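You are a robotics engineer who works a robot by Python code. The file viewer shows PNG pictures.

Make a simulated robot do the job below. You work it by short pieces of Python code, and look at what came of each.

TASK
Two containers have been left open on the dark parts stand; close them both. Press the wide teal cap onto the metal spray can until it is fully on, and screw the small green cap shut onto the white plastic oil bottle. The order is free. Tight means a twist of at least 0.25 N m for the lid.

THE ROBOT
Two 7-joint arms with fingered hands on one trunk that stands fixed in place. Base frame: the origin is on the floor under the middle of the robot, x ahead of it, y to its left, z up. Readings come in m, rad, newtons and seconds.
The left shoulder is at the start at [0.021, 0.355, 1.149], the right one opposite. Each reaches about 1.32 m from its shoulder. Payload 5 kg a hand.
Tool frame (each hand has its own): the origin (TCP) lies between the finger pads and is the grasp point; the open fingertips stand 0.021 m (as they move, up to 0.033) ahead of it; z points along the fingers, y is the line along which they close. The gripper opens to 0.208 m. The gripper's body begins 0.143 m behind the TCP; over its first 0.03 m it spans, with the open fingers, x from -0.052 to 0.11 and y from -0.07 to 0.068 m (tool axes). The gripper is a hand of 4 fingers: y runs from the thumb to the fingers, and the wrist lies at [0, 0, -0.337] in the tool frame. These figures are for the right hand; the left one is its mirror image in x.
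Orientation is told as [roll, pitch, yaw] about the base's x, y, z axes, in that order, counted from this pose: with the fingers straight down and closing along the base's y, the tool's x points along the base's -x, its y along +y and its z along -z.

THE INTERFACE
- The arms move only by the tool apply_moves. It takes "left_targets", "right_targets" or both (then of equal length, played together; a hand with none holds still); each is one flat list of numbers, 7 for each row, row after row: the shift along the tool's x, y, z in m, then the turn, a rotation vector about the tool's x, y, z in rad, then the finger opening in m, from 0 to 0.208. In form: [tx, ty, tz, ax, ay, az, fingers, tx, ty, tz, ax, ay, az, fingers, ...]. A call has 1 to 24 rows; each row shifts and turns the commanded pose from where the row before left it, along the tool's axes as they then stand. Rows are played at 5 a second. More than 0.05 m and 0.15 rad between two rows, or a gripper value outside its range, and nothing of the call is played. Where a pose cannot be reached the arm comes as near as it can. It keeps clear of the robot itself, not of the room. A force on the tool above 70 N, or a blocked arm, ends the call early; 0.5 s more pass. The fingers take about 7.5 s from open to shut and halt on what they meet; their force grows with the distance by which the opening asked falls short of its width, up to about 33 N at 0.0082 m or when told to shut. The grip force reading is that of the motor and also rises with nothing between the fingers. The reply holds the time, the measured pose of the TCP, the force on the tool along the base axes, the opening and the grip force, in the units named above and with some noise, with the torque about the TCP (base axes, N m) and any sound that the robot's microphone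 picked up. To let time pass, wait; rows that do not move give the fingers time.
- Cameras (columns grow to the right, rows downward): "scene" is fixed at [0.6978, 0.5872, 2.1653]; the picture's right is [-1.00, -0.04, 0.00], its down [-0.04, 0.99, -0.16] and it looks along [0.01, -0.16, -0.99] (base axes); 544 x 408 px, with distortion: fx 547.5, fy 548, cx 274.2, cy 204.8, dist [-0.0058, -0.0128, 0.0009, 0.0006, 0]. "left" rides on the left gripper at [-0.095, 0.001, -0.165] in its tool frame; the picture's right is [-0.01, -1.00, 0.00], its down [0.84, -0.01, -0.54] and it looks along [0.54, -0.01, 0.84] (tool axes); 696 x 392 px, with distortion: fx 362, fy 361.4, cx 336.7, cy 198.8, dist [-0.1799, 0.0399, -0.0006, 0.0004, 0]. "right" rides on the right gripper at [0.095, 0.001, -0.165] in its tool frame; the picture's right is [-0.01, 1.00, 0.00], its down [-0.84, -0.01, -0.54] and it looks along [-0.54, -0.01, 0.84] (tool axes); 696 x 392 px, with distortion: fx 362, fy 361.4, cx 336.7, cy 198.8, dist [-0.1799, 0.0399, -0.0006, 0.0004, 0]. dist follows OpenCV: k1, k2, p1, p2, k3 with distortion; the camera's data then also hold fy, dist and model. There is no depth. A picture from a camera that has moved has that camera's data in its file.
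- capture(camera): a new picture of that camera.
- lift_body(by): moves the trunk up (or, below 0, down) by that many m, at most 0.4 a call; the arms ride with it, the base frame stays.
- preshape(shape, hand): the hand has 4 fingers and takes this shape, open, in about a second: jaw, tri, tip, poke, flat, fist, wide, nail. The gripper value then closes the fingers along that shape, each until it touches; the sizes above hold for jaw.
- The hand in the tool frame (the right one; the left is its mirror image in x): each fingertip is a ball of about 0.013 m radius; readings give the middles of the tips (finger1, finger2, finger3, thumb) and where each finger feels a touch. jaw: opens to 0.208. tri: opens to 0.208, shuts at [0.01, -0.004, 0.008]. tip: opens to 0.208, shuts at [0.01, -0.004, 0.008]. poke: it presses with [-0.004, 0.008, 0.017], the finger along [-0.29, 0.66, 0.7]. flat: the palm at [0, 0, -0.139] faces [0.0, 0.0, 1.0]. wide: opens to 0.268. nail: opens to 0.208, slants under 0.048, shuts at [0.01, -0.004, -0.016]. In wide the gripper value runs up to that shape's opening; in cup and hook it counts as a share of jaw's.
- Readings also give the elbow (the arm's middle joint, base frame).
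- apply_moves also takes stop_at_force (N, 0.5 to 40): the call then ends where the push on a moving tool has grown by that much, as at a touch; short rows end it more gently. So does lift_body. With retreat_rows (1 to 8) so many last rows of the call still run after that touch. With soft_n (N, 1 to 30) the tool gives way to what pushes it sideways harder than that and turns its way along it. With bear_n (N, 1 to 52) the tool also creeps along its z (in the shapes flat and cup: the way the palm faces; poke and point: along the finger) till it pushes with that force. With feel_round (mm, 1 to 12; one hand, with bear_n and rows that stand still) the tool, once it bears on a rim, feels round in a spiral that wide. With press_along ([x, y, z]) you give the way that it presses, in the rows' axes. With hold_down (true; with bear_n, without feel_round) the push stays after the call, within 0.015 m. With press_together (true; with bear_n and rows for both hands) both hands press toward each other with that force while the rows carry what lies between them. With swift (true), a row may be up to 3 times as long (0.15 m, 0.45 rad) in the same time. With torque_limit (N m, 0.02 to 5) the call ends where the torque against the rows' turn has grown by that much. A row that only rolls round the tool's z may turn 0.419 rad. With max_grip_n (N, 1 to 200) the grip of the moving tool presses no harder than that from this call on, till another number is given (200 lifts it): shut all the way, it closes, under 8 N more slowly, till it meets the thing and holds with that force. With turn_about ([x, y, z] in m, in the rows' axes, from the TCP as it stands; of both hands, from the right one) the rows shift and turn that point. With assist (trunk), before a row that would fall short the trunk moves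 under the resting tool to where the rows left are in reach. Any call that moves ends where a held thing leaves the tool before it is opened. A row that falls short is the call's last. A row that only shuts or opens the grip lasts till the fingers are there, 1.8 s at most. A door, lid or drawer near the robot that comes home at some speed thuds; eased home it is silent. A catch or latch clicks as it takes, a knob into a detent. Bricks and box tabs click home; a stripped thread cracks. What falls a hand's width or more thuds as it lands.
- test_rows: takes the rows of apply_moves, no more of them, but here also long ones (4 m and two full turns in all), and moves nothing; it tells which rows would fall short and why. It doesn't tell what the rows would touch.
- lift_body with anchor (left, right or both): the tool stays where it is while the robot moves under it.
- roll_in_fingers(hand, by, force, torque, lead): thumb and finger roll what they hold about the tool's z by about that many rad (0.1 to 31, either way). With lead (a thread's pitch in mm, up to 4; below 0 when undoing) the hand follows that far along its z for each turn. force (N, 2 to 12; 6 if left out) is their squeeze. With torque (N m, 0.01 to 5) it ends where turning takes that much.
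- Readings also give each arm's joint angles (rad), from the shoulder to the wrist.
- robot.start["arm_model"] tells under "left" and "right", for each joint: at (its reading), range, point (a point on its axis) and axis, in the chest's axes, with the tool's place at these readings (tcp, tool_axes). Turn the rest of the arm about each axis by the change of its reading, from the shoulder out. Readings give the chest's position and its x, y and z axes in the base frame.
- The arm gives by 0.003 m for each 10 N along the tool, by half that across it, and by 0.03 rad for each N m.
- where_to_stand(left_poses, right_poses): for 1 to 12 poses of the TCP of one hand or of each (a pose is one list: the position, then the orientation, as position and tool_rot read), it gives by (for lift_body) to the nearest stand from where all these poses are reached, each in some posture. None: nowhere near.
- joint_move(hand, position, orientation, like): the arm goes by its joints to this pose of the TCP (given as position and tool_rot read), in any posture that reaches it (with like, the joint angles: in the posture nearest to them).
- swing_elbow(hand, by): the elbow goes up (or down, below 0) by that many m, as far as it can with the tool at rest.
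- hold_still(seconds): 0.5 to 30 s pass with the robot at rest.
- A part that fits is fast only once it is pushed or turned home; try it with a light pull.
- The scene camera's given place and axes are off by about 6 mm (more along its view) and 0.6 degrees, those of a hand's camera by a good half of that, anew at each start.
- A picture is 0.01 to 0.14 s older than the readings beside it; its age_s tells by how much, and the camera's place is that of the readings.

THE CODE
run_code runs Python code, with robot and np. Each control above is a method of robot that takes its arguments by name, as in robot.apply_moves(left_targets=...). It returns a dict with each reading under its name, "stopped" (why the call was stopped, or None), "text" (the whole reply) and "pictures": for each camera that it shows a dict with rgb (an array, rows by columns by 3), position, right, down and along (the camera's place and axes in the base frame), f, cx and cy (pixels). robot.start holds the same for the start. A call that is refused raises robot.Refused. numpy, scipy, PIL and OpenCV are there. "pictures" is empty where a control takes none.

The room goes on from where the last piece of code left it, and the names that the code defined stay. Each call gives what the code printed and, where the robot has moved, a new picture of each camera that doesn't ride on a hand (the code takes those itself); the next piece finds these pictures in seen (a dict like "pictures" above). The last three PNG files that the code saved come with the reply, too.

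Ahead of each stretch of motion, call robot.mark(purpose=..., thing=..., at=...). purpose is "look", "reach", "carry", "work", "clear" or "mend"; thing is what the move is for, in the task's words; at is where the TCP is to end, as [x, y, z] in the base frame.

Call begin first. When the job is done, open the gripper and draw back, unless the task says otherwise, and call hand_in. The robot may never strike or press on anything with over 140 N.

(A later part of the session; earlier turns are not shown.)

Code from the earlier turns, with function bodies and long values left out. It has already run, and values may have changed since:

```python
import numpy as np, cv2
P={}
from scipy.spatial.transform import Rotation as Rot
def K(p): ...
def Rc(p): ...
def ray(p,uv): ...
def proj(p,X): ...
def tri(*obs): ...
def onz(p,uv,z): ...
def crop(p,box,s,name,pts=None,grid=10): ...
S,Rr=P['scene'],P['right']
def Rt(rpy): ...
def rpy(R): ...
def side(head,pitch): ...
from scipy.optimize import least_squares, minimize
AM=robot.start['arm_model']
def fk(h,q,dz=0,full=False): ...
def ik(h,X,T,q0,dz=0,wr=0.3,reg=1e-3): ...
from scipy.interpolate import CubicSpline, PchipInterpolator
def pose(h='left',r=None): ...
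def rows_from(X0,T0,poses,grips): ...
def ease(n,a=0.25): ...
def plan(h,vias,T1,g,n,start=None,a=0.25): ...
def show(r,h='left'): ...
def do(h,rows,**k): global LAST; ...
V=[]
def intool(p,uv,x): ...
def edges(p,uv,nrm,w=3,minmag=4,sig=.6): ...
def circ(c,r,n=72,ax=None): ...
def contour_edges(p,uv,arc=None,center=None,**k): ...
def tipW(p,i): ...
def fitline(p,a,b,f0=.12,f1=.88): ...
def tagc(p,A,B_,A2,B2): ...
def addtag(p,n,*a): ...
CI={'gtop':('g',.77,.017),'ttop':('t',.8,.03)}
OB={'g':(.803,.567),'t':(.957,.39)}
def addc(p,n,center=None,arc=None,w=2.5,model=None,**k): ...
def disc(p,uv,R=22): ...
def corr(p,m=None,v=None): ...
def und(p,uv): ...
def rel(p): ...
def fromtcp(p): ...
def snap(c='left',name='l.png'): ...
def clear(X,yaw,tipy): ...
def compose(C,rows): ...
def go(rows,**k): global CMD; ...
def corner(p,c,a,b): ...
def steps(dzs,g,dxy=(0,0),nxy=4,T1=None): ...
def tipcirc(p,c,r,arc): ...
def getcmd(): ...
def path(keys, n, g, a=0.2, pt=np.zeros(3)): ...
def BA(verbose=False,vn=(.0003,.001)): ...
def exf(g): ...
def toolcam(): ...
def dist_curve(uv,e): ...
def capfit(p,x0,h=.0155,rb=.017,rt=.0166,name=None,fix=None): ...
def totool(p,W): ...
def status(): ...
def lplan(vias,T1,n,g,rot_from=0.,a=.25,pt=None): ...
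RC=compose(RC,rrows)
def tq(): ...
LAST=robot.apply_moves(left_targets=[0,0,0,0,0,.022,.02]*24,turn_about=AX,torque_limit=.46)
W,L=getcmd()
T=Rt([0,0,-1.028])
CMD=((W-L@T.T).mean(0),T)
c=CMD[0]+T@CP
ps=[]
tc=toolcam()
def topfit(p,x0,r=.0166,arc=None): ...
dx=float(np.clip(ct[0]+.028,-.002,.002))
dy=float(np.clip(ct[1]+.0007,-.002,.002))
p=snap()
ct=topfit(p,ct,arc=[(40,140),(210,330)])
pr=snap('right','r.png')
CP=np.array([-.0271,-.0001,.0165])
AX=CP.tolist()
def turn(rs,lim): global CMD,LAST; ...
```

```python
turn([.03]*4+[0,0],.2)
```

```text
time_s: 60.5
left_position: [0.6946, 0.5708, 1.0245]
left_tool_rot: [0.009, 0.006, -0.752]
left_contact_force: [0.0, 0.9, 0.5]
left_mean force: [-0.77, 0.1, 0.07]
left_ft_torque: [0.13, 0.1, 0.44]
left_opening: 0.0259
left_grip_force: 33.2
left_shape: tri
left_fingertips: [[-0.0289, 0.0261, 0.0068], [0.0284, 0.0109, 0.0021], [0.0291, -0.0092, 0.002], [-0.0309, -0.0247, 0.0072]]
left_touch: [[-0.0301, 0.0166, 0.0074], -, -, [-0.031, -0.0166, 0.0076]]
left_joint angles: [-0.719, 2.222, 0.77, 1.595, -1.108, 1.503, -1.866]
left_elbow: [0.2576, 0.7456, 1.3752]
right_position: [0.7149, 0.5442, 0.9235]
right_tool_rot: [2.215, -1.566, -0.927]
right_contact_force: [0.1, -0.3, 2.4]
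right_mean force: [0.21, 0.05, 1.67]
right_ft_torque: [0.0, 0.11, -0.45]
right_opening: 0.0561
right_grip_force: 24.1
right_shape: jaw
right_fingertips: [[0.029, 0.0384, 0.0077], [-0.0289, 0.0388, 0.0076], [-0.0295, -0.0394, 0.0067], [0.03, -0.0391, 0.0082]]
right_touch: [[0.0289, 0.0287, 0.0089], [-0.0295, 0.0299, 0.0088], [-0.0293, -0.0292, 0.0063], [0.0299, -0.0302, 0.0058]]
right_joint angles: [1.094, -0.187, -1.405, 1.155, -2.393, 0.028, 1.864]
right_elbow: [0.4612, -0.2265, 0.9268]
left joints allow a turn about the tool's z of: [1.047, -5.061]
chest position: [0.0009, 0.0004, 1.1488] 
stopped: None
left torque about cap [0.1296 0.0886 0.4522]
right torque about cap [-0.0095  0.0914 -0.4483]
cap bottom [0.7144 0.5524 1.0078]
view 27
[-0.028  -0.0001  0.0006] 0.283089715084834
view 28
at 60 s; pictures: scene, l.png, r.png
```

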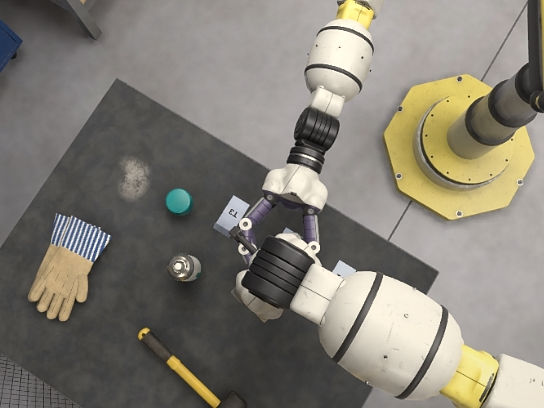

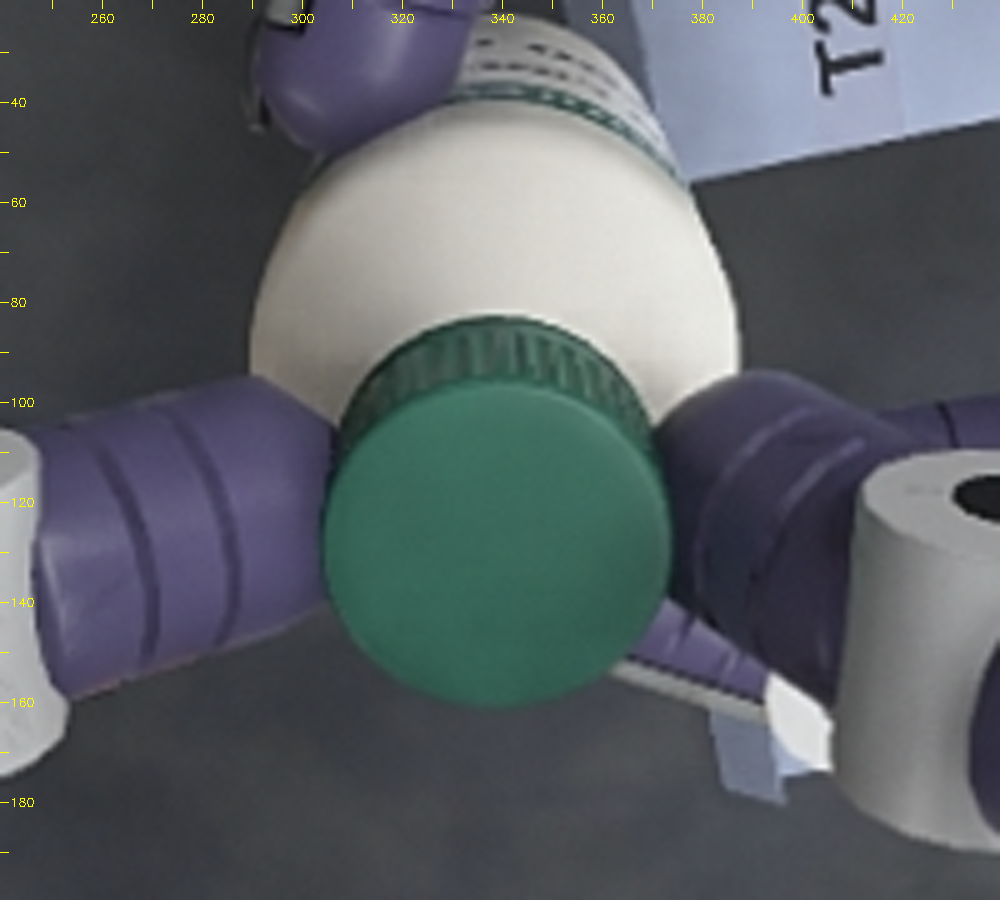

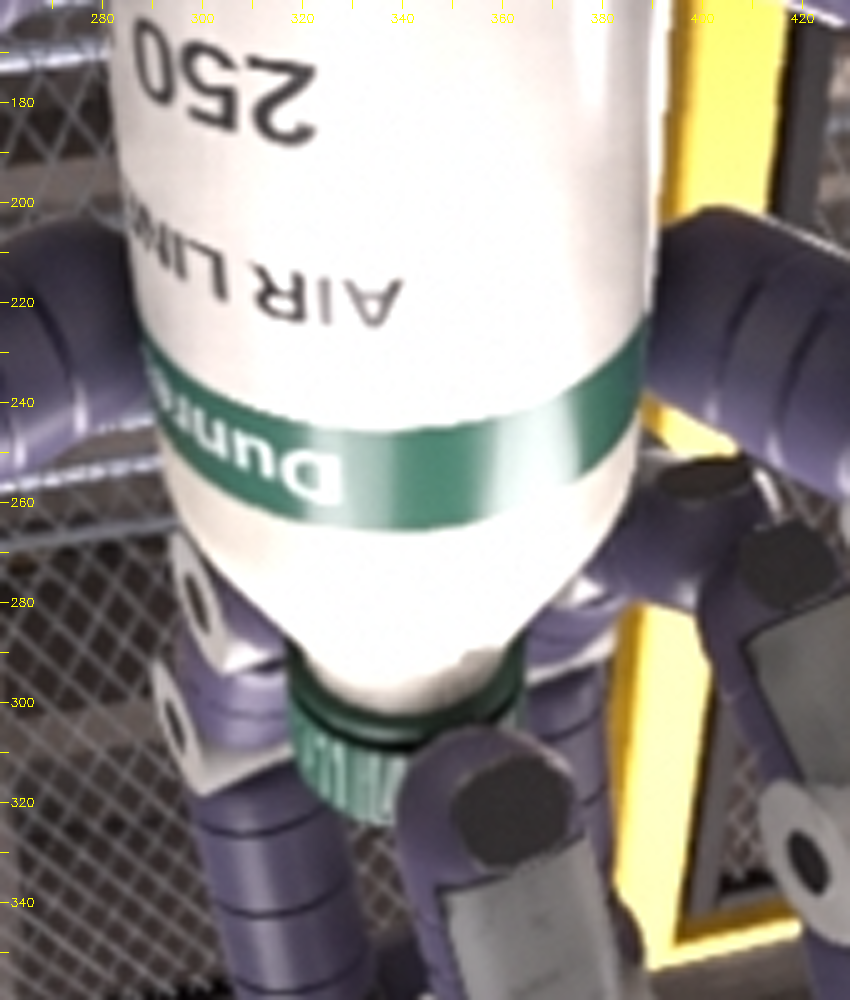

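```python
CP=np.array([-.028,-.0001,.0161])
T1=Rt([0,0,-.77]);c0=CMD[0]+CMD[1]@CP
robot.mark(purpose='clear',thing='white plastic oil bottle',at=(RC[0]-.15*RC[1][:,2]).tolist())
LAST=robot.apply_moves(right_targets=[0,0,0,0,0,0,.085]);print(LAST['right_opening'],LAST['left_contact_force'],LAST['left_grip_force'],LAST['stopped'])
assert LAST['right_opening']>.075 and LAST['left_grip_force']>25
robot.mark(purpose='carry',thing='white plastic oil bottle',at=(np.r_[OB['b'],.9135]-T1@CP).tolist())
lr=lplan([[.742,.625,.985],[OB['b'][0]-.001,OB['b'][1]-.003,.95],[*OB['b'],.926]],T1,10,.015,a=.35)+[0,0,0,0,0,0,.015]
rr=sum([[0,0,-.15*d,0,0,0,.1] for d in np.diff(np.r_[0,ease(10,.35)])],[])+[0,0,0,0,0,0,.1]
print(robot.test_rows(left_targets=lr,right_targets=rr)['text'].split('\n')[0])
LAST=robot.apply_moves(left_targets=lr,right_targets=rr);show(LAST,'both');CMD=compose(CMD,lr);RC=compose(RC,rr)
p=snap();pr=snap('right','r.png');X,T=pose();c=X+T@CP;print(c)
pts=np.vstack([proj(corr(p),circ(c+[0,0,-.152+z],r,60)) for z,r in((.003,.031),(.085,.031))])
crop(p,(260,0,420,170),5,'a.png',pts)
```

```text
0.0842 [0.2, 0.3, 0.2] 33.2 None
max step 0.0218 0.0
every row is in reach
time_s: 64.8
left_position: [0.7371, 0.6878, 0.9412]
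left_tool_rot: [0.003, 0.005, -0.767]
left_contact_force: [0.1, 0.4, -0.3]
left_ft_torque: [0.05, 0.01, -0.01]
left_opening: 0.0252
left_grip_force: 32.9
left_shape: tri
left_fingertips: [[-0.0289, 0.0261, 0.0068], [0.0284, 0.0109, 0.0021], [0.0291, -0.0092, 0.002], [-0.029, -0.0266, 0.0077]]
left_touch: [[-0.0277, 0.017, 0.0068], -, -, [-0.0299, -0.0156, 0.0077]]
left_joint angles: [-0.86, 2.175, 0.733, 1.395, -1.161, 1.435, -2.101]
left_elbow: [0.274, 0.7614, 1.3309]
right_position: [0.6747, 0.401, 0.9224]
right_tool_rot: [3.061, -1.566, -1.763]
right_contact_force: [1.1, -1.0, 0.4]
right_ft_torque: [0.01, -0.01, -0.03]
right_opening: 0.0996
right_grip_force: 0.0
right_shape: jaw
right_fingertips: [[0.0286, 0.0618, 0.0092], [-0.0293, 0.0626, 0.0077], [-0.0289, -0.0628, 0.0097], [0.03, -0.0632, 0.0086]]
right_joint angles: [0.979, 0.108, -1.319, 1.576, -2.464, 0.155, 1.864]
right_elbow: [0.4473, -0.3729, 0.8726]
left joints allow a turn about the tool's z of: [0.873, -5.411]
right joints allow a turn about the tool's z of: [2.269, -5.236]
chest position: [0.0009, 0.0004, 1.1485] 
stopped: None
view 29
view 30
[0.7572 0.6684 0.925 ]
at 65 s; pictures: scene, l.png, r.png, a.png
```

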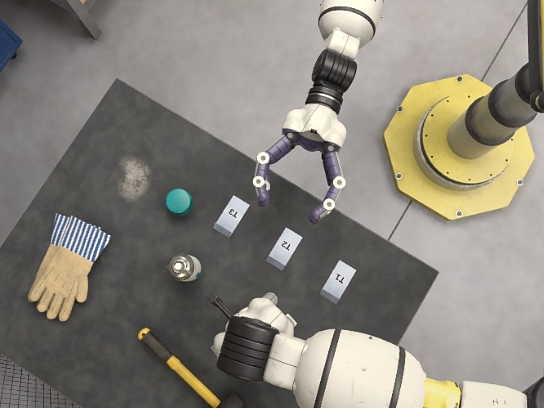

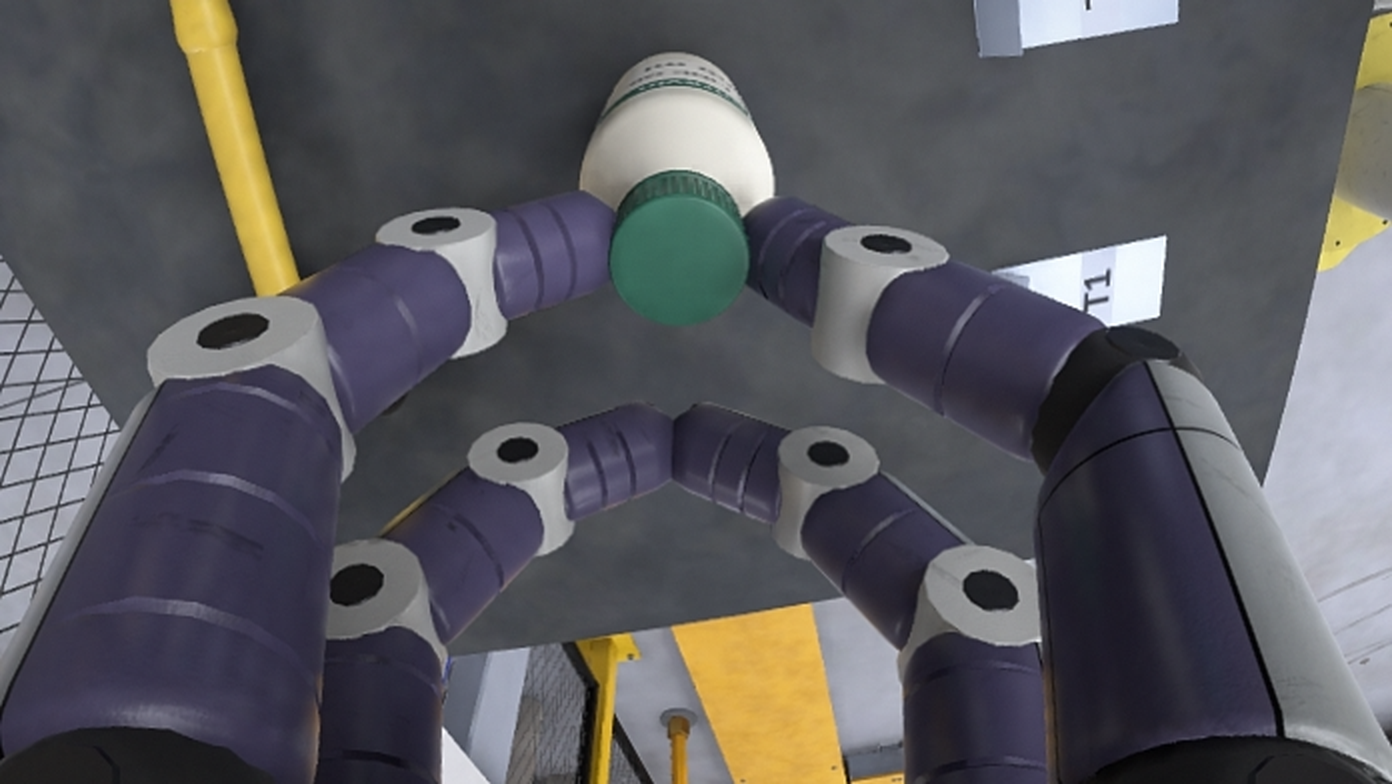

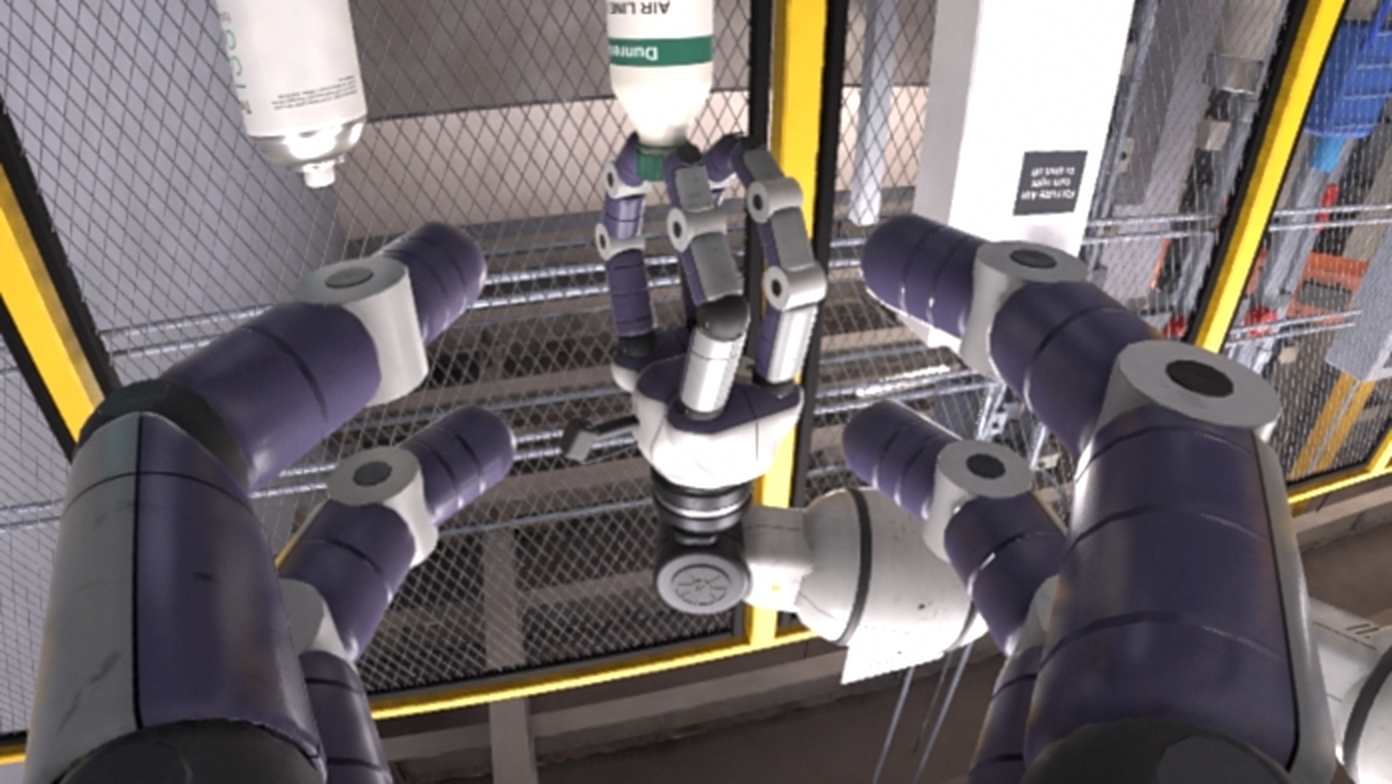

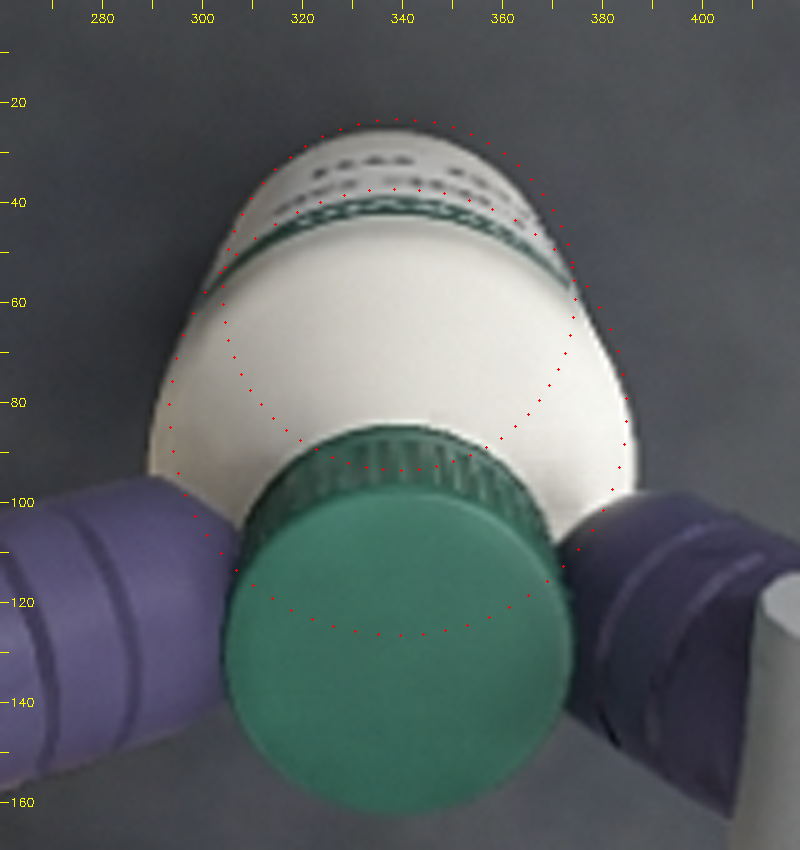

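```python
r=go(steps([-.004,-.003]+[-.0015]*8,.015),stop_at_force=4)
X,T=pose();print(X+T@CP)
```

```text
time_s: 67.8
left_position: [0.7378, 0.6883, 0.9281]
left_tool_rot: [0.002, 0.002, -0.766]
left_contact_force: [0.1, 0.6, 2.7]
left_ft_torque: [-0.05, 0.01, 0.02]
left_opening: 0.0252
left_grip_force: 33.1
left_shape: tri
left_fingertips: [[-0.0289, 0.0261, 0.0068], [0.0284, 0.0109, 0.0021], [0.0291, -0.0092, 0.002], [-0.029, -0.0266, 0.0077]]
left_touch: [[-0.0279, 0.0173, 0.006], -, -, [-0.0304, -0.0153, 0.0085]]
left_joint angles: [-0.871, 2.173, 0.726, 1.4, -1.161, 1.412, -2.101]
left_elbow: [0.2724, 0.7614, 1.3219]
left joints allow a turn about the tool's z of: [0.873, -5.411]
chest position: [0.0008, 0.0003, 1.1485]
stopped in row 10 (left hand): the force on the tool changed by as much as was asked; the commanded pose now lies on the row's line, as far along as the tool got 
stopped: stopped in row 10 (left hand): the force on the tool changed by as much as was asked; the commanded pose now lies on the row's line, as far along as the tool got
cmd [0.7378 0.6883 0.9281] [ 0.002  0.002 -0.766]
[0.7579 0.6689 0.9119]
at 68 s; pictures: scene
```

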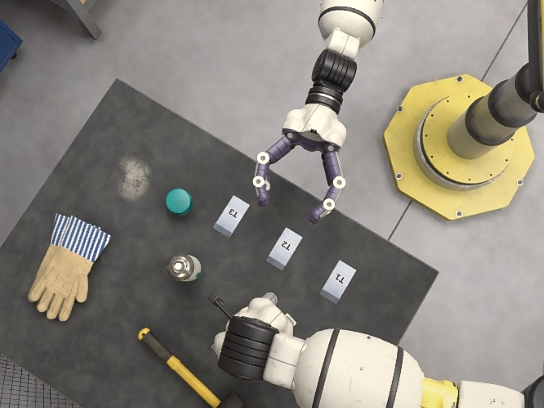

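```python
W,L=getcmd();T=Rt([0,0,-.77]);CMD=((W-L@T.T).mean(0),T);x,y,z=CMD[0];print(CMD[0])
robot.mark(purpose='clear',thing='white plastic oil bottle',at=[x,y,z])
go([0,0,0,0,0,0,.048])
assert LAST['left_opening']>.042
tx,ty=OB['t']
rows=lplan([[x+.002,y-.001,.965],[x+.05,y-.04,.99],[.89,.535,.99],[.948,.415,.95],[tx,ty,.90],[tx,ty,.855]],T,18,.068,a=.2,pt=np.zeros(3))+[0,0,0,0,0,0,.068]
C=CMD
for rr in np.array(rows).reshape(-1,7):
    C=compose(C,rr);print(C[0],(T.T@(np.r_[OB['c'],.919]-C[0])).round(3))
t=robot.test_rows(left_targets=rows)['text'];print(t)
```

```text
[0.7372 0.6879 0.9279]
time_s: 69.7
left_position: [0.738, 0.6898, 0.9276]
left_tool_rot: [0.002, 0.003, -0.766]
left_contact_force: [0.0, -0.6, -0.4]
left_mean force: [-0.04, 0.26, 0.26]
left_ft_torque: [-0.04, 0.01, 0.03]
left_opening: 0.0491
left_grip_force: 0.1
left_shape: tri
left_fingertips: [[-0.029, 0.0369, 0.0092], [0.0282, 0.0369, 0.0077], [0.0288, -0.0358, 0.0082], [-0.0308, -0.0371, 0.008]]
left_joint angles: [-0.873, 2.171, 0.724, 1.398, -1.162, 1.412, -2.103]
left_elbow: [0.2744, 0.7636, 1.3249]
left joints allow a turn about the tool's z of: [0.873, -5.411]
chest position: [0.0009, 0.0004, 1.1485] 
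stopped: None
cmd [0.7372 0.6879 0.9279] [ 0.    0.   -0.77]
max step 0.0373 0.0
[0.7375 0.6877 0.9424] [-0.227  0.033  0.023]
[0.7388 0.687  0.9623] [-0.226  0.033  0.043]
[0.7513 0.6777 0.9786] [-0.21   0.031  0.06 ]
[0.7791 0.6551 0.9892] [-0.175  0.028  0.07 ]
[0.802  0.6341 0.99  ] [-0.144  0.027  0.071]
[0.8247 0.6123 0.99  ] [-0.112  0.027  0.071]
[0.847  0.5892 0.99  ] [-0.08   0.028  0.071]
[0.8678 0.5653 0.99  ] [-0.048  0.03   0.071]
[0.8862 0.5407 0.99  ] [-0.018  0.035  0.071]
[0.9023 0.5144 0.9884] [0.012 0.043 0.069]
[0.9177 0.4852 0.9822] [0.043 0.053 0.063]
[0.9315 0.456  0.9723] [0.073 0.065 0.053]
[0.9425 0.4298 0.9597] [0.099 0.076 0.041]
[0.95   0.4089 0.9445] [0.119 0.085 0.025]
[0.9556 0.3906 0.9169] [ 0.136  0.095 -0.002]
[0.9567 0.3867 0.8885] [ 0.14   0.097 -0.03 ]
[0.9567 0.3867 0.8677] [ 0.14   0.097 -0.051]
[0.9567 0.3867 0.855 ] [ 0.14   0.097 -0.064]
[0.9567 0.3867 0.855 ] [ 0.14   0.097 -0.064]
left hand would fall short: row 10, 11, 12, 13, 14, 15, 18 (row 10: joint 1, 2 at its end (1 is at the shoulder); short by 0.006 m and 0.0 rad; another posture of the arm reaches the last pose; with assist the robot looks for a place from which the rows are in reach)
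left fingertips at the last pose, as now bent (base frame): [[1.004, 0.394, 0.845], [0.962, 0.434, 0.846], [0.911, 0.381, 0.846], [0.953, 0.34, 0.845]]
at 70 s; pictures: scene
```

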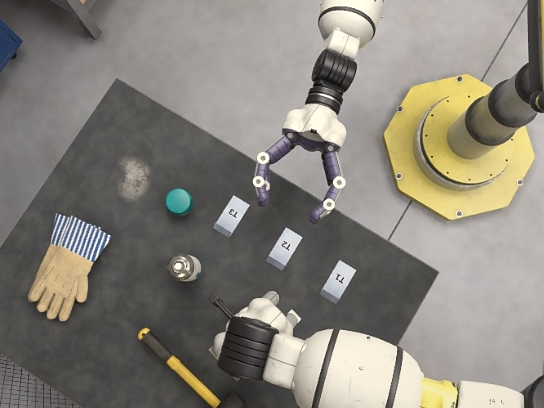

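```python
print('orange panel',tri((corr(P['left']),(191,20.5)),(corr(Rr),(603,91))),onz(P['left'],(191,20.5),0),onz(Rr,(603,91),0))
qn=np.array(LAST['left_joint angles'])
XL=CMD[0]+[-.01,0,.06];qLift,_,_=ik('left',XL,CMD[1],qn);print(qLift)
rg=np.array(AM['left']['range'])
HP=np.array([[sx*.047,sy*yy,zz] for sx in(-1,1) for sy in(-1,1) for yy,zz in((.055,.022),(.095,-.01),(.105,-.07))]+[[-.115,0,-.15]])
def trace(qa,qb,n=11):
    o=[]
    for s in np.linspace(0,1,n):
        X,T,pts=fk('left',qa+(qb-qa)*s,0,True);o.append(np.r_[X,(HP@T.T+X)[:,2].min(),np.arccos(np.clip(-T[2,2],-1,1)),pts[3]])
    return np.array(o)
for j3 in(-1.2,-1.6,-2.0,-2.4):
    for X in([tx,ty,.798],[*OB['c'],.99],[.9,.46,1.04]):
        q,e,er=ik('left',np.array(X),Rt([0,0,-.77]),np.array([1.8,.3,j3,.7,-1.4,1.6,-2]));print(j3,X,q,round(e,4),round(er,4),fk('left',q,0,True)[2][3])
```

```text
orange panel (array([0.1004, 1.0338, 0.0839]), [np.float64(0.0018114887961893482), np.float64(0.0018114887961894219)]) [0.0827 1.0556 0.    ] [0.0776 1.1099 0.    ]
[-0.7989  2.1728  0.7382  1.3903 -1.1431  1.4982 -2.1112]
-1.2 [np.float64(0.9567013068745355), np.float64(0.3866952377440625), 0.798] [ 1.5314  0.3987 -1.4933  0.7651 -1.6418  1.585  -1.9763] 0.0 0.0 [0.504  0.5198 1.1311]
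-1.2 [np.float64(0.9237726502382665), np.float64(0.5533160697725445), 0.99] [ 1.731   0.5603 -1.4634  0.7316 -1.6238  1.7976 -2.1681] 0.0 0.0 [0.4654 0.5956 1.2233]
-1.2 [0.9, 0.46, 1.04] [ 1.773   0.5424 -1.4403  0.9004 -1.5805  1.8595 -1.9728] 0.0 0.0 [0.4658 0.5876 1.2436]
-1.6 [np.float64(0.9567013068745355), np.float64(0.3866952377440625), 0.798] [ 1.6053  0.397  -1.6995  0.7651 -1.4664  1.5114 -1.9775] 0.0 0.0 [0.5044 0.5192 1.1592]
-1.6 [np.float64(0.9237726502382665), np.float64(0.5533160697725445), 0.99] [ 1.8071  0.5602 -1.6802  0.7316 -1.45    1.728  -2.1706] 0.0 0.0 [0.4603 0.5956 1.2491]
-1.6 [0.9, 0.46, 1.04] [ 1.865   0.5441 -1.6594  0.9004 -1.4137  1.7746 -1.9793] 0.0 0.0 [0.4572 0.5882 1.2763]
-2.0 [np.float64(0.9567013068745355), np.float64(0.3866952377440625), 0.798] [ 1.6761  0.3816 -1.9018  0.7651 -1.2919  1.44   -1.9914] 0.0 0.0 [0.505  0.5133 1.1864]
-2.0 [np.float64(0.9237726502382665), np.float64(0.5533160697725445), 0.99] [ 1.8816  0.5461 -1.8972  0.7316 -1.276   1.6593 -2.1852] 0.0 0.0 [0.4563 0.5907 1.2749]
-2.0 [0.9, 0.46, 1.04] [ 1.9559  0.5283 -1.8791  0.9003 -1.2468  1.691  -2.0001] 0.0 0.0 [0.4494 0.5824 1.309 ]
-2.4 [np.float64(0.9567013068745355), np.float64(0.3866952377440625), 0.798] [ 1.7398  0.3545 -2.0949  0.7651 -1.1197  1.3741 -2.017 ] 0.0 0.0 [0.5057 0.5029 1.2113]
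-2.4 [np.float64(0.9237726502382665), np.float64(0.5533160697725445), 0.99] [ 1.9495  0.5192 -2.1078  0.7315 -1.1033  1.5947 -2.2111] 0.0 0.0 [0.4536 0.5813 1.2992]
-2.4 [0.9, 0.46, 1.04] [ 2.0386  0.4966 -2.0911  0.9003 -1.0812  1.6128 -2.0339] 0.0 0.0 [0.4428 0.5706 1.34  ]
at 70 s; pictures: none, as the robot has not moved
```

```python
def dev(tr):
    a,b=tr[0,:3],tr[-1,:3];d=b-a;t=np.clip((tr[:,:3]-a)@d/(d@d),0,1);return np.linalg.norm(tr[:,:3]-a-t[:,None]*d,axis=1).max()
XB=np.array([.92,.41,1.03]);TB=Rt([0,0,-.77])
for j3,j1 in((-.6,1.5),(-1.2,1.7),(-2.4,2)):
    qB,e,er=ik('left',XB,TB,np.array([j1,.3,j3,.7,-1.4,1.6,-2]));tr=trace(qLift,qB);print(qB,e,dev(tr));print(tr.round(2))
qB,_,_=ik('left',XB,TB,np.array([1.8,.3,-2,.7,-1.4,1.6,-2]))
def cost(w):
    a,b=trace(qLift,w,9),trace(w,qB,13);tr=np.vstack([a,b])
    L=np.linalg.norm(np.diff(tr[:,:3],axis=0),axis=1).sum()
    return L+.3*np.abs(np.diff(tr[:,4])).sum()+200*(np.maximum(0,1.01-b[:-1,3])**2).sum()+200*(np.maximum(0,.966-a[:,3])**2).sum()+100*max(0,dev(b)-.15)**2+.05*(w[6]+2)**2
s=minimize(cost,np.array([.3,1.57,-.6,1.6,-1.3,1.7,-2]),bounds=rg+[.1,-.1],method='L-BFGS-B',options={'maxiter':40});qW=s.x
a,b=trace(qLift,qW,7),trace(qW,qB);print(qW,s.fun,dev(a),dev(b));print(np.vstack([a,b]).round(3))
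```

```text
[ 1.635   0.416  -1.0985  0.8267 -1.8808  1.9696 -1.9794] 5.333165859911377e-07 0.4004216975175287
[[0.73 0.69 0.99 0.97 0.   0.26 0.76 1.34]
 [0.66 0.85 1.02 0.99 0.07 0.17 0.81 1.33]
 [0.58 0.96 1.   0.97 0.11 0.1  0.85 1.27]
 [0.53 1.   0.92 0.89 0.19 0.06 0.86 1.19]
 [0.52 0.99 0.83 0.79 0.29 0.07 0.86 1.1 ]
 [0.56 0.93 0.76 0.71 0.4  0.11 0.84 1.03]
 [0.64 0.83 0.72 0.67 0.47 0.19 0.81 0.98]
 [0.73 0.72 0.73 0.68 0.48 0.29 0.76 0.98]
 [0.81 0.61 0.79 0.74 0.4  0.38 0.69 1.02]
 [0.88 0.5  0.89 0.85 0.24 0.46 0.62 1.09]
 [0.92 0.41 1.03 1.01 0.   0.5  0.53 1.19]]
[ 1.7566  0.4511 -1.4275  0.8267 -1.5997  1.8463 -1.9571] 1.1666989671336776e-06 0.3847585222030082
[[0.73 0.69 0.99 0.97 0.   0.26 0.76 1.34]
 [0.66 0.85 1.01 0.99 0.06 0.17 0.81 1.33]
 [0.58 0.95 0.98 0.95 0.13 0.09 0.85 1.27]
 [0.53 0.99 0.91 0.87 0.23 0.06 0.86 1.19]
 [0.53 0.97 0.81 0.77 0.36 0.07 0.86 1.11]
 [0.57 0.89 0.74 0.69 0.47 0.12 0.85 1.04]
 [0.65 0.79 0.71 0.65 0.54 0.2  0.81 1.  ]
 [0.74 0.68 0.72 0.67 0.54 0.29 0.76 1.  ]
 [0.82 0.57 0.79 0.74 0.45 0.39 0.7  1.05]
 [0.88 0.48 0.89 0.85 0.26 0.45 0.63 1.13]
 [0.92 0.41 1.03 1.01 0.   0.49 0.55 1.24]]
[ 2.0112  0.4045 -2.1082  0.8266 -1.0428  1.5989 -2.0208] 8.558064749574292e-07 0.36739139956853273
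[[0.73 0.69 0.99 0.97 0.   0.26 0.76 1.34]
 [0.65 0.85 1.   0.97 0.07 0.16 0.81 1.33]
 [0.57 0.94 0.94 0.91 0.2  0.09 0.85 1.27]
 [0.53 0.95 0.85 0.8  0.36 0.06 0.86 1.18]
 [0.54 0.9  0.75 0.7  0.53 0.07 0.86 1.09]
 [0.6  0.79 0.68 0.63 0.67 0.14 0.84 1.03]
 [0.67 0.67 0.67 0.61 0.73 0.23 0.8  1.  ]
 [0.75 0.55 0.7  0.64 0.7  0.33 0.75 1.03]
 [0.82 0.46 0.77 0.71 0.56 0.41 0.68 1.1 ]
 [0.88 0.42 0.88 0.83 0.32 0.46 0.61 1.21]
 [0.92 0.41 1.03 1.01 0.   0.46 0.53 1.34]]
[ 1.9333  1.399  -1.3756  2.0247 -1.3657  1.8989 -2.0143] 1.1562975815661134 0.22460025939124434 0.013694595734320176
[[ 0.727  0.688  0.988  0.966  0.     0.262  0.762  1.344]
 [ 0.621  0.803  1.062  1.036  0.064  0.136  0.803  1.367]
 [ 0.527  0.849  1.062  1.035  0.069  0.038  0.835  1.325]
 [ 0.486  0.827  1.028  0.998  0.135 -0.002  0.856  1.25 ]
 [ 0.493  0.758  1.01   0.976  0.194  0.018  0.866  1.184]
 [ 0.517  0.675  1.03   1.     0.181  0.075  0.864  1.163]
 [ 0.529  0.608  1.085  1.052  0.169  0.133  0.852  1.199]
 [ 0.529  0.608  1.085  1.052  0.169  0.133  0.852  1.199]
 [ 0.575  0.591  1.083  1.052  0.13   0.178  0.838  1.214]
 [ 0.62   0.573  1.079  1.05   0.105  0.221  0.819  1.228]
 [ 0.664  0.554  1.073  1.046  0.093  0.263  0.796  1.241]
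 [ 0.706  0.533  1.065  1.037  0.091  0.302  0.769  1.253]
 [ 0.746  0.513  1.056  1.028  0.091  0.338  0.739  1.265]
 [ 0.784  0.492  1.047  1.019  0.088  0.372  0.705  1.275]
 [ 0.821  0.472  1.04   1.012  0.079  0.402  0.667  1.284]
 [ 0.856  0.451  1.033  1.007  0.061  0.429  0.627  1.292]
 [ 0.889  0.431  1.03   1.006  0.035  0.452  0.585  1.298]
 [ 0.92   0.41   1.03   1.008  0.     0.471  0.541  1.303]]
at 70 s; pictures: none, as the robot has not moved
```

```python
def bestW(qA,verbose=False):
    def cost(w):
        a=trace(qA,w,11);X,T=fk('left',w)
        L=np.linalg.norm(np.diff(a[:,:3],axis=0),axis=1).sum()+np.linalg.norm(X-[.9,.43,1.0])
        return L+.3*np.abs(np.diff(a[:,4])).sum()+.3*a[-1,4]+300*(np.maximum(0,1.0-a[:,3])**2).sum()+100*max(0,dev(a)-.14)**2+.2*(rpy(T)[2]+.77)**2+100*max(0,w[1]-1.36)**2+10*max(0,w[5]-1.8)**2+300*max(0,min(a[0,2],a[-1,2])-.03-a[:,2].min())**2
    s=minimize(cost,np.array([1.7,1.36,-1.3,1.9,-1.36,1.8,-2]),bounds=rg+[.1,-.1],method='L-BFGS-B',options={'maxiter':50});a=trace(qA,s.x)
    print(s.x,s.fun,dev(a),a[-1,:5])
    if verbose: print(a.round(3))
    return s.x,s.fun
for XA in([.66,.69,1.03],[.6,.69,1.03],[.55,.69,1.03],[.56,.63,1.03]):
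    qA,e,_=ik('left',np.array(XA),CMD[1],qLift);print(XA,qA);w,c=bestW(qA);print('total',c+np.linalg.norm(XA-XL))
```

```text
[0.66, 0.69, 1.03] [-0.6434  2.0624  0.7249  1.5457 -1.1848  1.5963 -2.0457]
[ 0.0386  1.3629  0.5884  2.0229 -1.5101  1.8017 -1.8654] 0.8665007089832897 0.042924637003076554 [0.5377 0.6912 1.0438 0.9983 0.4194]
total 0.9458446297806887
[0.6, 0.69, 1.03] [-0.5502  1.9347  0.7311  1.6983 -1.2451  1.6714 -1.9764]
[ 0.0716  1.3629  0.5543  2.0074 -1.5072  1.8025 -1.8538] 0.8005664751175615 0.031182298782505186 [0.5414 0.6925 1.0438 0.9989 0.4188]
total 0.9345880478992523
[0.55, 0.69, 1.03] [-0.5046  1.8156  0.7818  1.8134 -1.2958  1.7664 -1.922 ]
[ 0.0277  1.3641  0.5884  2.0046 -1.4323  1.8029 -1.7504] 0.7647822486117924 0.026389069237421885 [0.5282 0.675  1.0394 0.9997 0.414 ]
total 0.9469462373884524
[0.56, 0.63, 1.03] [-0.5128  1.9029  0.7574  1.8673 -1.2303  1.6861 -1.8244]
[ 0.8886  1.3627 -0.3074  2.0222 -1.4089  1.8205 -1.7247] 0.7869402891030481 0.07586229016415102 [0.559  0.5886 1.0487 1.0104 0.3362]
total 0.9688244288144359
at 70 s; pictures: none, as the robot has not moved
```

```python
rg0=rg.copy();rg[0,0]=1.3
for XA in([.66,.69,1.03],[.6,.69,1.04],[.55,.68,1.05],[.56,.63,1.05]):
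    qA,e,_=ik('left',np.array(XA),CMD[1],qLift);print(XA,qA);w,c=bestW(qA);print('total',c+np.linalg.norm(XA-XL))
```

```text
[0.66, 0.69, 1.03] [-0.6434  2.0624  0.7249  1.5457 -1.1848  1.5963 -2.0457]
[ 1.4     1.3617 -0.7943  2.0865 -1.3297  1.8109 -1.5789] 0.985583215275 0.1497627041998623 [0.5415 0.5323 1.0805 1.0429 0.3031]
total 1.064927136072399
[0.6, 0.69, 1.04] [-0.5417  1.942   0.7346  1.689  -1.2367  1.6834 -1.9794]
[ 1.4     1.3621 -0.825   1.9364 -1.4206  1.8157 -1.7585] 0.8542123231235985 0.10650684944089413 [0.5908 0.6021 1.0801 1.0408 0.3054]
total 0.9917033481793381
[0.55, 0.68, 1.05] [-0.4842  1.8424  0.7834  1.8081 -1.2658  1.7782 -1.9079]
[ 1.4     1.3623 -0.8391  1.952  -1.4121  1.8196 -1.7685] 0.7791550693909907 0.06526142144709446 [0.5841 0.5956 1.0715 1.0331 0.2851]
total 0.967104008237377
[0.56, 0.63, 1.05] [-0.4939  1.9182  0.7642  1.8482 -1.2093  1.7086 -1.8302]
[ 1.4     1.3618 -0.8422  1.9746 -1.3982  1.8157 -1.7157] 0.7986095782353196 0.09750259609616077 [0.5777 0.5836 1.0685 1.031  0.2816]
total 0.9861351505676061
at 70 s; pictures: none, as the robot has not moved
```

```python
x,y,z=CMD[0]
robot.mark(purpose='clear',thing='white plastic oil bottle',at=[.555,.68,1.05])
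rows=lplan([[x-.001,y,.962],[x-.04,y,1.005],[.555,.68,1.05]],CMD[1],9,.068,a=.3,pt=np.zeros(3))
print(robot.test_rows(left_targets=rows)['text'].split('\n')[0])
go(rows);qA=np.array(LAST['left_joint angles']);qW,_=bestW(qA,True)
pr=snap('right','r.png')
```

```text
max step 0.0336 0.0
every row is in reach
time_s: 71.9
left_position: [0.5574, 0.6789, 1.0491]
left_tool_rot: [0.008, -0.003, -0.767]
left_contact_force: [0.9, 0.9, -0.3]
left_ft_torque: [-0.1, 0.03, -0.03]
left_opening: 0.0673
left_grip_force: 0.0
left_shape: tri
left_fingertips: [[-0.0288, 0.0467, 0.0089], [0.0293, 0.0462, 0.0083], [0.0295, -0.0461, 0.0079], [-0.0302, -0.0453, 0.0074]]
left_joint angles: [-0.419, 1.869, 0.691, 1.805, -1.25, 1.737, -1.916]
left_elbow: [0.1183, 0.8346, 1.2921]
left joints allow a turn about the tool's z of: [1.047, -5.236]
chest position: [-0.0003, -0.0003, 1.1475] 
stopped: None
cmd [0.555 0.68  1.05 ] [ 0.    0.   -0.77]
[ 1.4     1.3621 -0.8362  1.9418 -1.4175  1.8171 -1.7535] 0.7815701705720833 0.06852870462400792 [0.5881 0.5997 1.0739 1.0354 0.2923]
[[0.555 0.68  1.049 1.027 0.008 0.117 0.836 1.294]
 [0.537 0.707 1.054 1.029 0.04  0.085 0.846 1.28 ]
 [0.522 0.725 1.053 1.026 0.074 0.061 0.853 1.26 ]
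 [0.514 0.733 1.047 1.02  0.111 0.046 0.859 1.235]
 [0.511 0.732 1.04  1.011 0.15  0.04  0.863 1.209]
 [0.516 0.723 1.034 1.003 0.187 0.044 0.865 1.184]
 [0.526 0.706 1.031 0.998 0.221 0.056 0.866 1.162]
 [0.54  0.684 1.033 0.999 0.249 0.075 0.864 1.147]
 [0.556 0.657 1.04  1.007 0.269 0.1   0.861 1.139]
 [0.573 0.629 1.054 1.018 0.282 0.127 0.856 1.14 ]
 [0.588 0.6   1.074 1.035 0.292 0.155 0.849 1.15 ]]
view 31
at 72 s; pictures: scene, r.png
```

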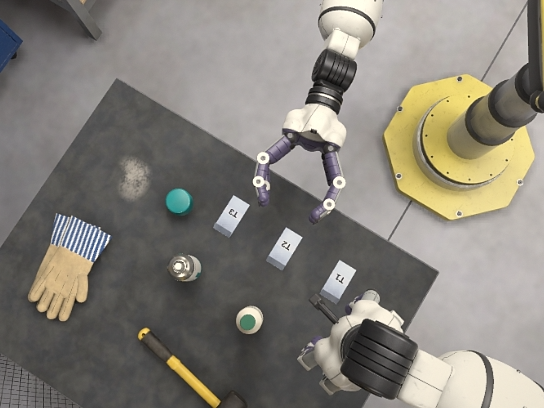

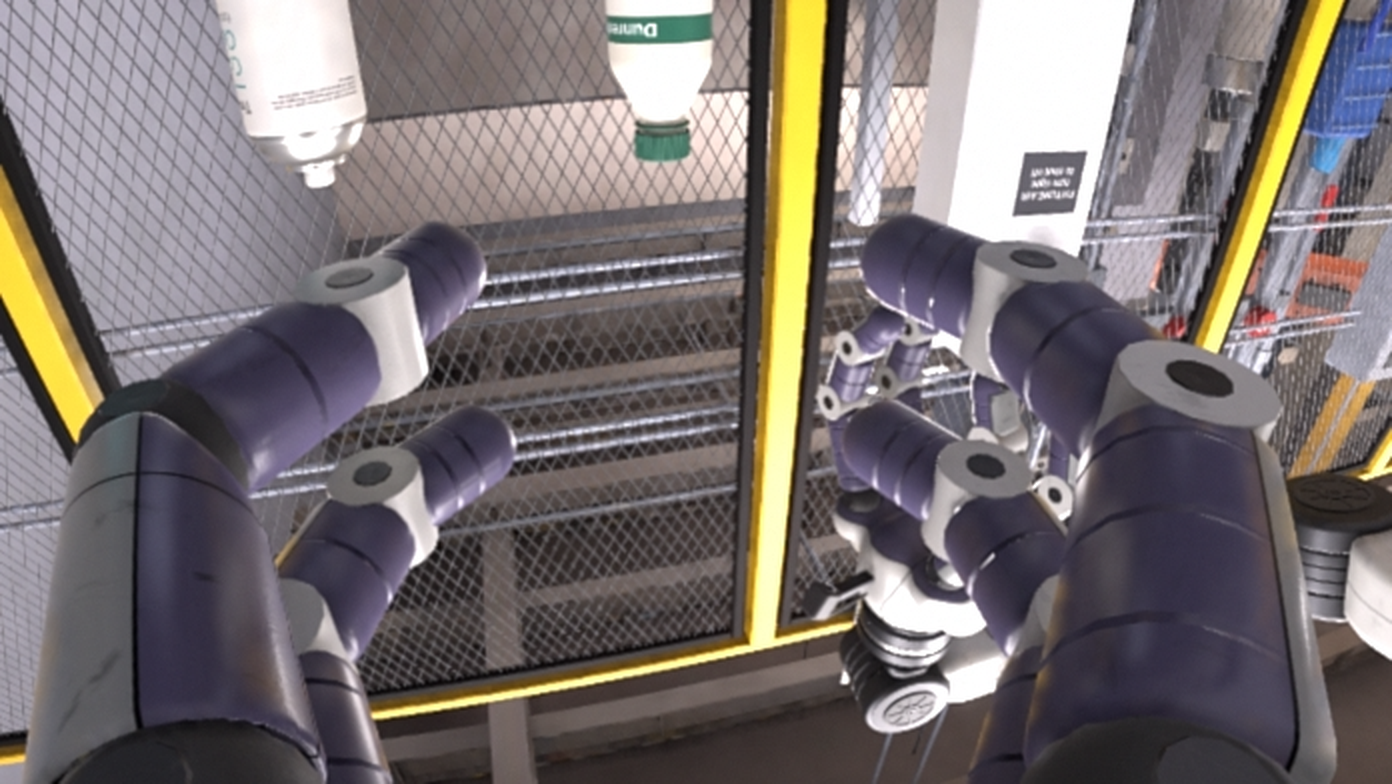

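```python
XW,TW=fk('left',qW)
robot.mark(purpose='reach',thing='wide teal cap',at=[tx,ty,.798])
LAST=robot.joint_move(hand='left',position=XW.tolist(),orientation=rpy(TW).tolist(),like=qW.tolist());show(LAST)
CMD=(XW,Rt(rpy(TW)));T=Rt([0,0,-.77])
def lplan2(vias,T1,n,g,rot_to=.6,a=.2):
    X0,T0=CMD;pts=np.array([X0,*vias]);d=np.r_[0,np.cumsum(np.linalg.norm(np.diff(pts,axis=0),axis=1))];sp=PchipInterpolator(d/d[-1],pts)
    rv=Rot.from_matrix(T1@T0.T).as_rotvec()
    ps=[(sp(u),Rot.from_rotvec(rv*min(1,u/rot_to)).as_matrix()@T0) for u in ease(n,a)]
    rows=rows_from(X0,T0,ps,np.broadcast_to(g,n));A=np.array(rows).reshape(-1,7)
    print('max step',np.linalg.norm(A[:,:3],axis=1).max().round(4),np.linalg.norm(A[:,3:6],axis=1).max().round(4));return rows
rows=lplan2([[.76,.52,1.045],[.89,.445,1.0],[.95,.395,.94],[tx,ty,.895],[tx,ty,.85]],T,17,.068)+[0,0,0,0,0,0,.068]
print(robot.test_rows(left_targets=rows)['text'])
RP=np.array([[sx*.047,sy*yy,zz] for sx in(-1,1) for sy in(-1,1) for yy,zz in((.065,.022),(.10,-.02),(.11,-.07),(.075,-.15))])@RC[1].T+RC[0]
C=CMD
for rr in np.array(rows).reshape(-1,7):
    C=compose(C,rr);H=HP@C[1].T+C[0];print(C[0],np.linalg.norm(H[:,None]-RP,axis=2).min().round(3),np.linalg.norm(H-np.r_[OB['c'],.91],axis=1).min().round(3))
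```

```text
time_s: 79.7
left_position: [0.5893, 0.5997, 1.0741]
left_tool_rot: [0.087, -0.279, -0.794]
left_contact_force: [0.7, 0.2, 0.6]
left_ft_torque: [-0.04, 0.04, -0.03]
left_opening: 0.0673
left_grip_force: 0.0
left_shape: tri
left_fingertips: [[-0.0288, 0.0467, 0.0089], [0.0293, 0.0462, 0.0083], [0.0295, -0.0461, 0.0079], [-0.0302, -0.0453, 0.0074]]
left_joint angles: [1.363, 1.356, -0.792, 1.944, -1.428, 1.829, -1.747]
left_elbow: [0.1596, 0.8498, 1.1503]
chest position: [0.0008, -0.0, 1.1493] 
stopped: None
max step 0.0383 0.0322
every row is in reach
left fingertips at the last pose, as now bent (base frame): [[1.01, 0.401, 0.841], [0.968, 0.44, 0.842], [0.904, 0.374, 0.842], [0.946, 0.333, 0.842]]
[0.6012 0.5943 1.0728] 0.124 0.297
[0.6239 0.5847 1.0703] 0.115 0.275
[0.6558 0.5706 1.0658] 0.108 0.244
[0.6877 0.5558 1.0603] 0.112 0.214
[0.7191 0.5407 1.0541] 0.098 0.186
[0.7501 0.5251 1.0473] 0.078 0.16
[0.7809 0.5091 1.04  ] 0.072 0.139
[0.8121 0.4924 1.0315] 0.081 0.123
[0.8424 0.4753 1.0216] 0.072 0.117
[0.871  0.4579 1.0099] 0.062 0.094
[0.8968 0.4401 0.996 ] 0.066 0.079
[0.9229 0.4195 0.9771] 0.069 0.076
[0.944  0.4011 0.9534] 0.081 0.086
[0.9536 0.3906 0.9243] 0.086 0.091
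[0.9567 0.3867 0.8887] 0.086 0.093
[0.9567 0.3867 0.8642] 0.092 0.096
[0.9567 0.3867 0.85  ] 0.093 0.094
[0.9567 0.3867 0.85  ] 0.093 0.094
at 80 s; pictures: scene
```

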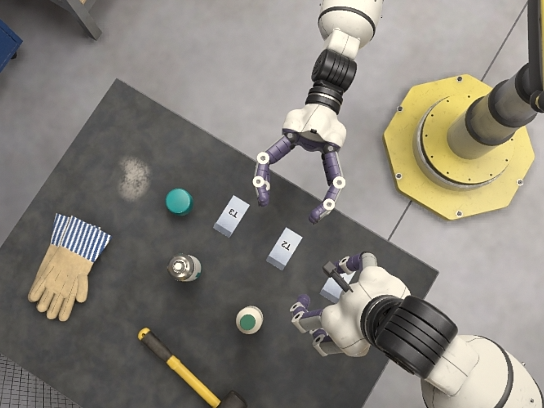

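```python
go(rows);p=snap();iT=len(V)-1
CI['tbot']=('t',.7615,.0325)
pts=np.vstack([proj(corr(p),circ([*OB['t'],CI[n][1]],CI[n][2],90)) for n in('ttop','tbot')])
crop(p,(250,60,430,220),5,'a.png',pts)
```

```text
time_s: 83.5
left_position: [0.9563, 0.3879, 0.8502]
left_tool_rot: [0.0, 0.0, -0.772]
left_contact_force: [0.3, -0.3, -0.1]
left_ft_torque: [0.03, -0.01, -0.04]
left_opening: 0.0673
left_grip_force: 0.0
left_shape: tri
left_fingertips: [[-0.0288, 0.0467, 0.0089], [0.0293, 0.0462, 0.0083], [0.0295, -0.0461, 0.0079], [-0.0302, -0.0453, 0.0074]]
left_joint angles: [1.566, 0.398, -1.435, 0.766, -1.674, 1.658, -1.979]
left_elbow: [0.5056, 0.5193, 1.1512]
left joints allow a turn about the tool's z of: [0.873, -4.887]
chest position: [-0.0007, -0.0003, 1.15] 
stopped: None
cmd [0.9567 0.3867 0.85  ] [ 0.    0.   -0.77]
view 32
at 84 s; pictures: scene, l.png, a.png
```

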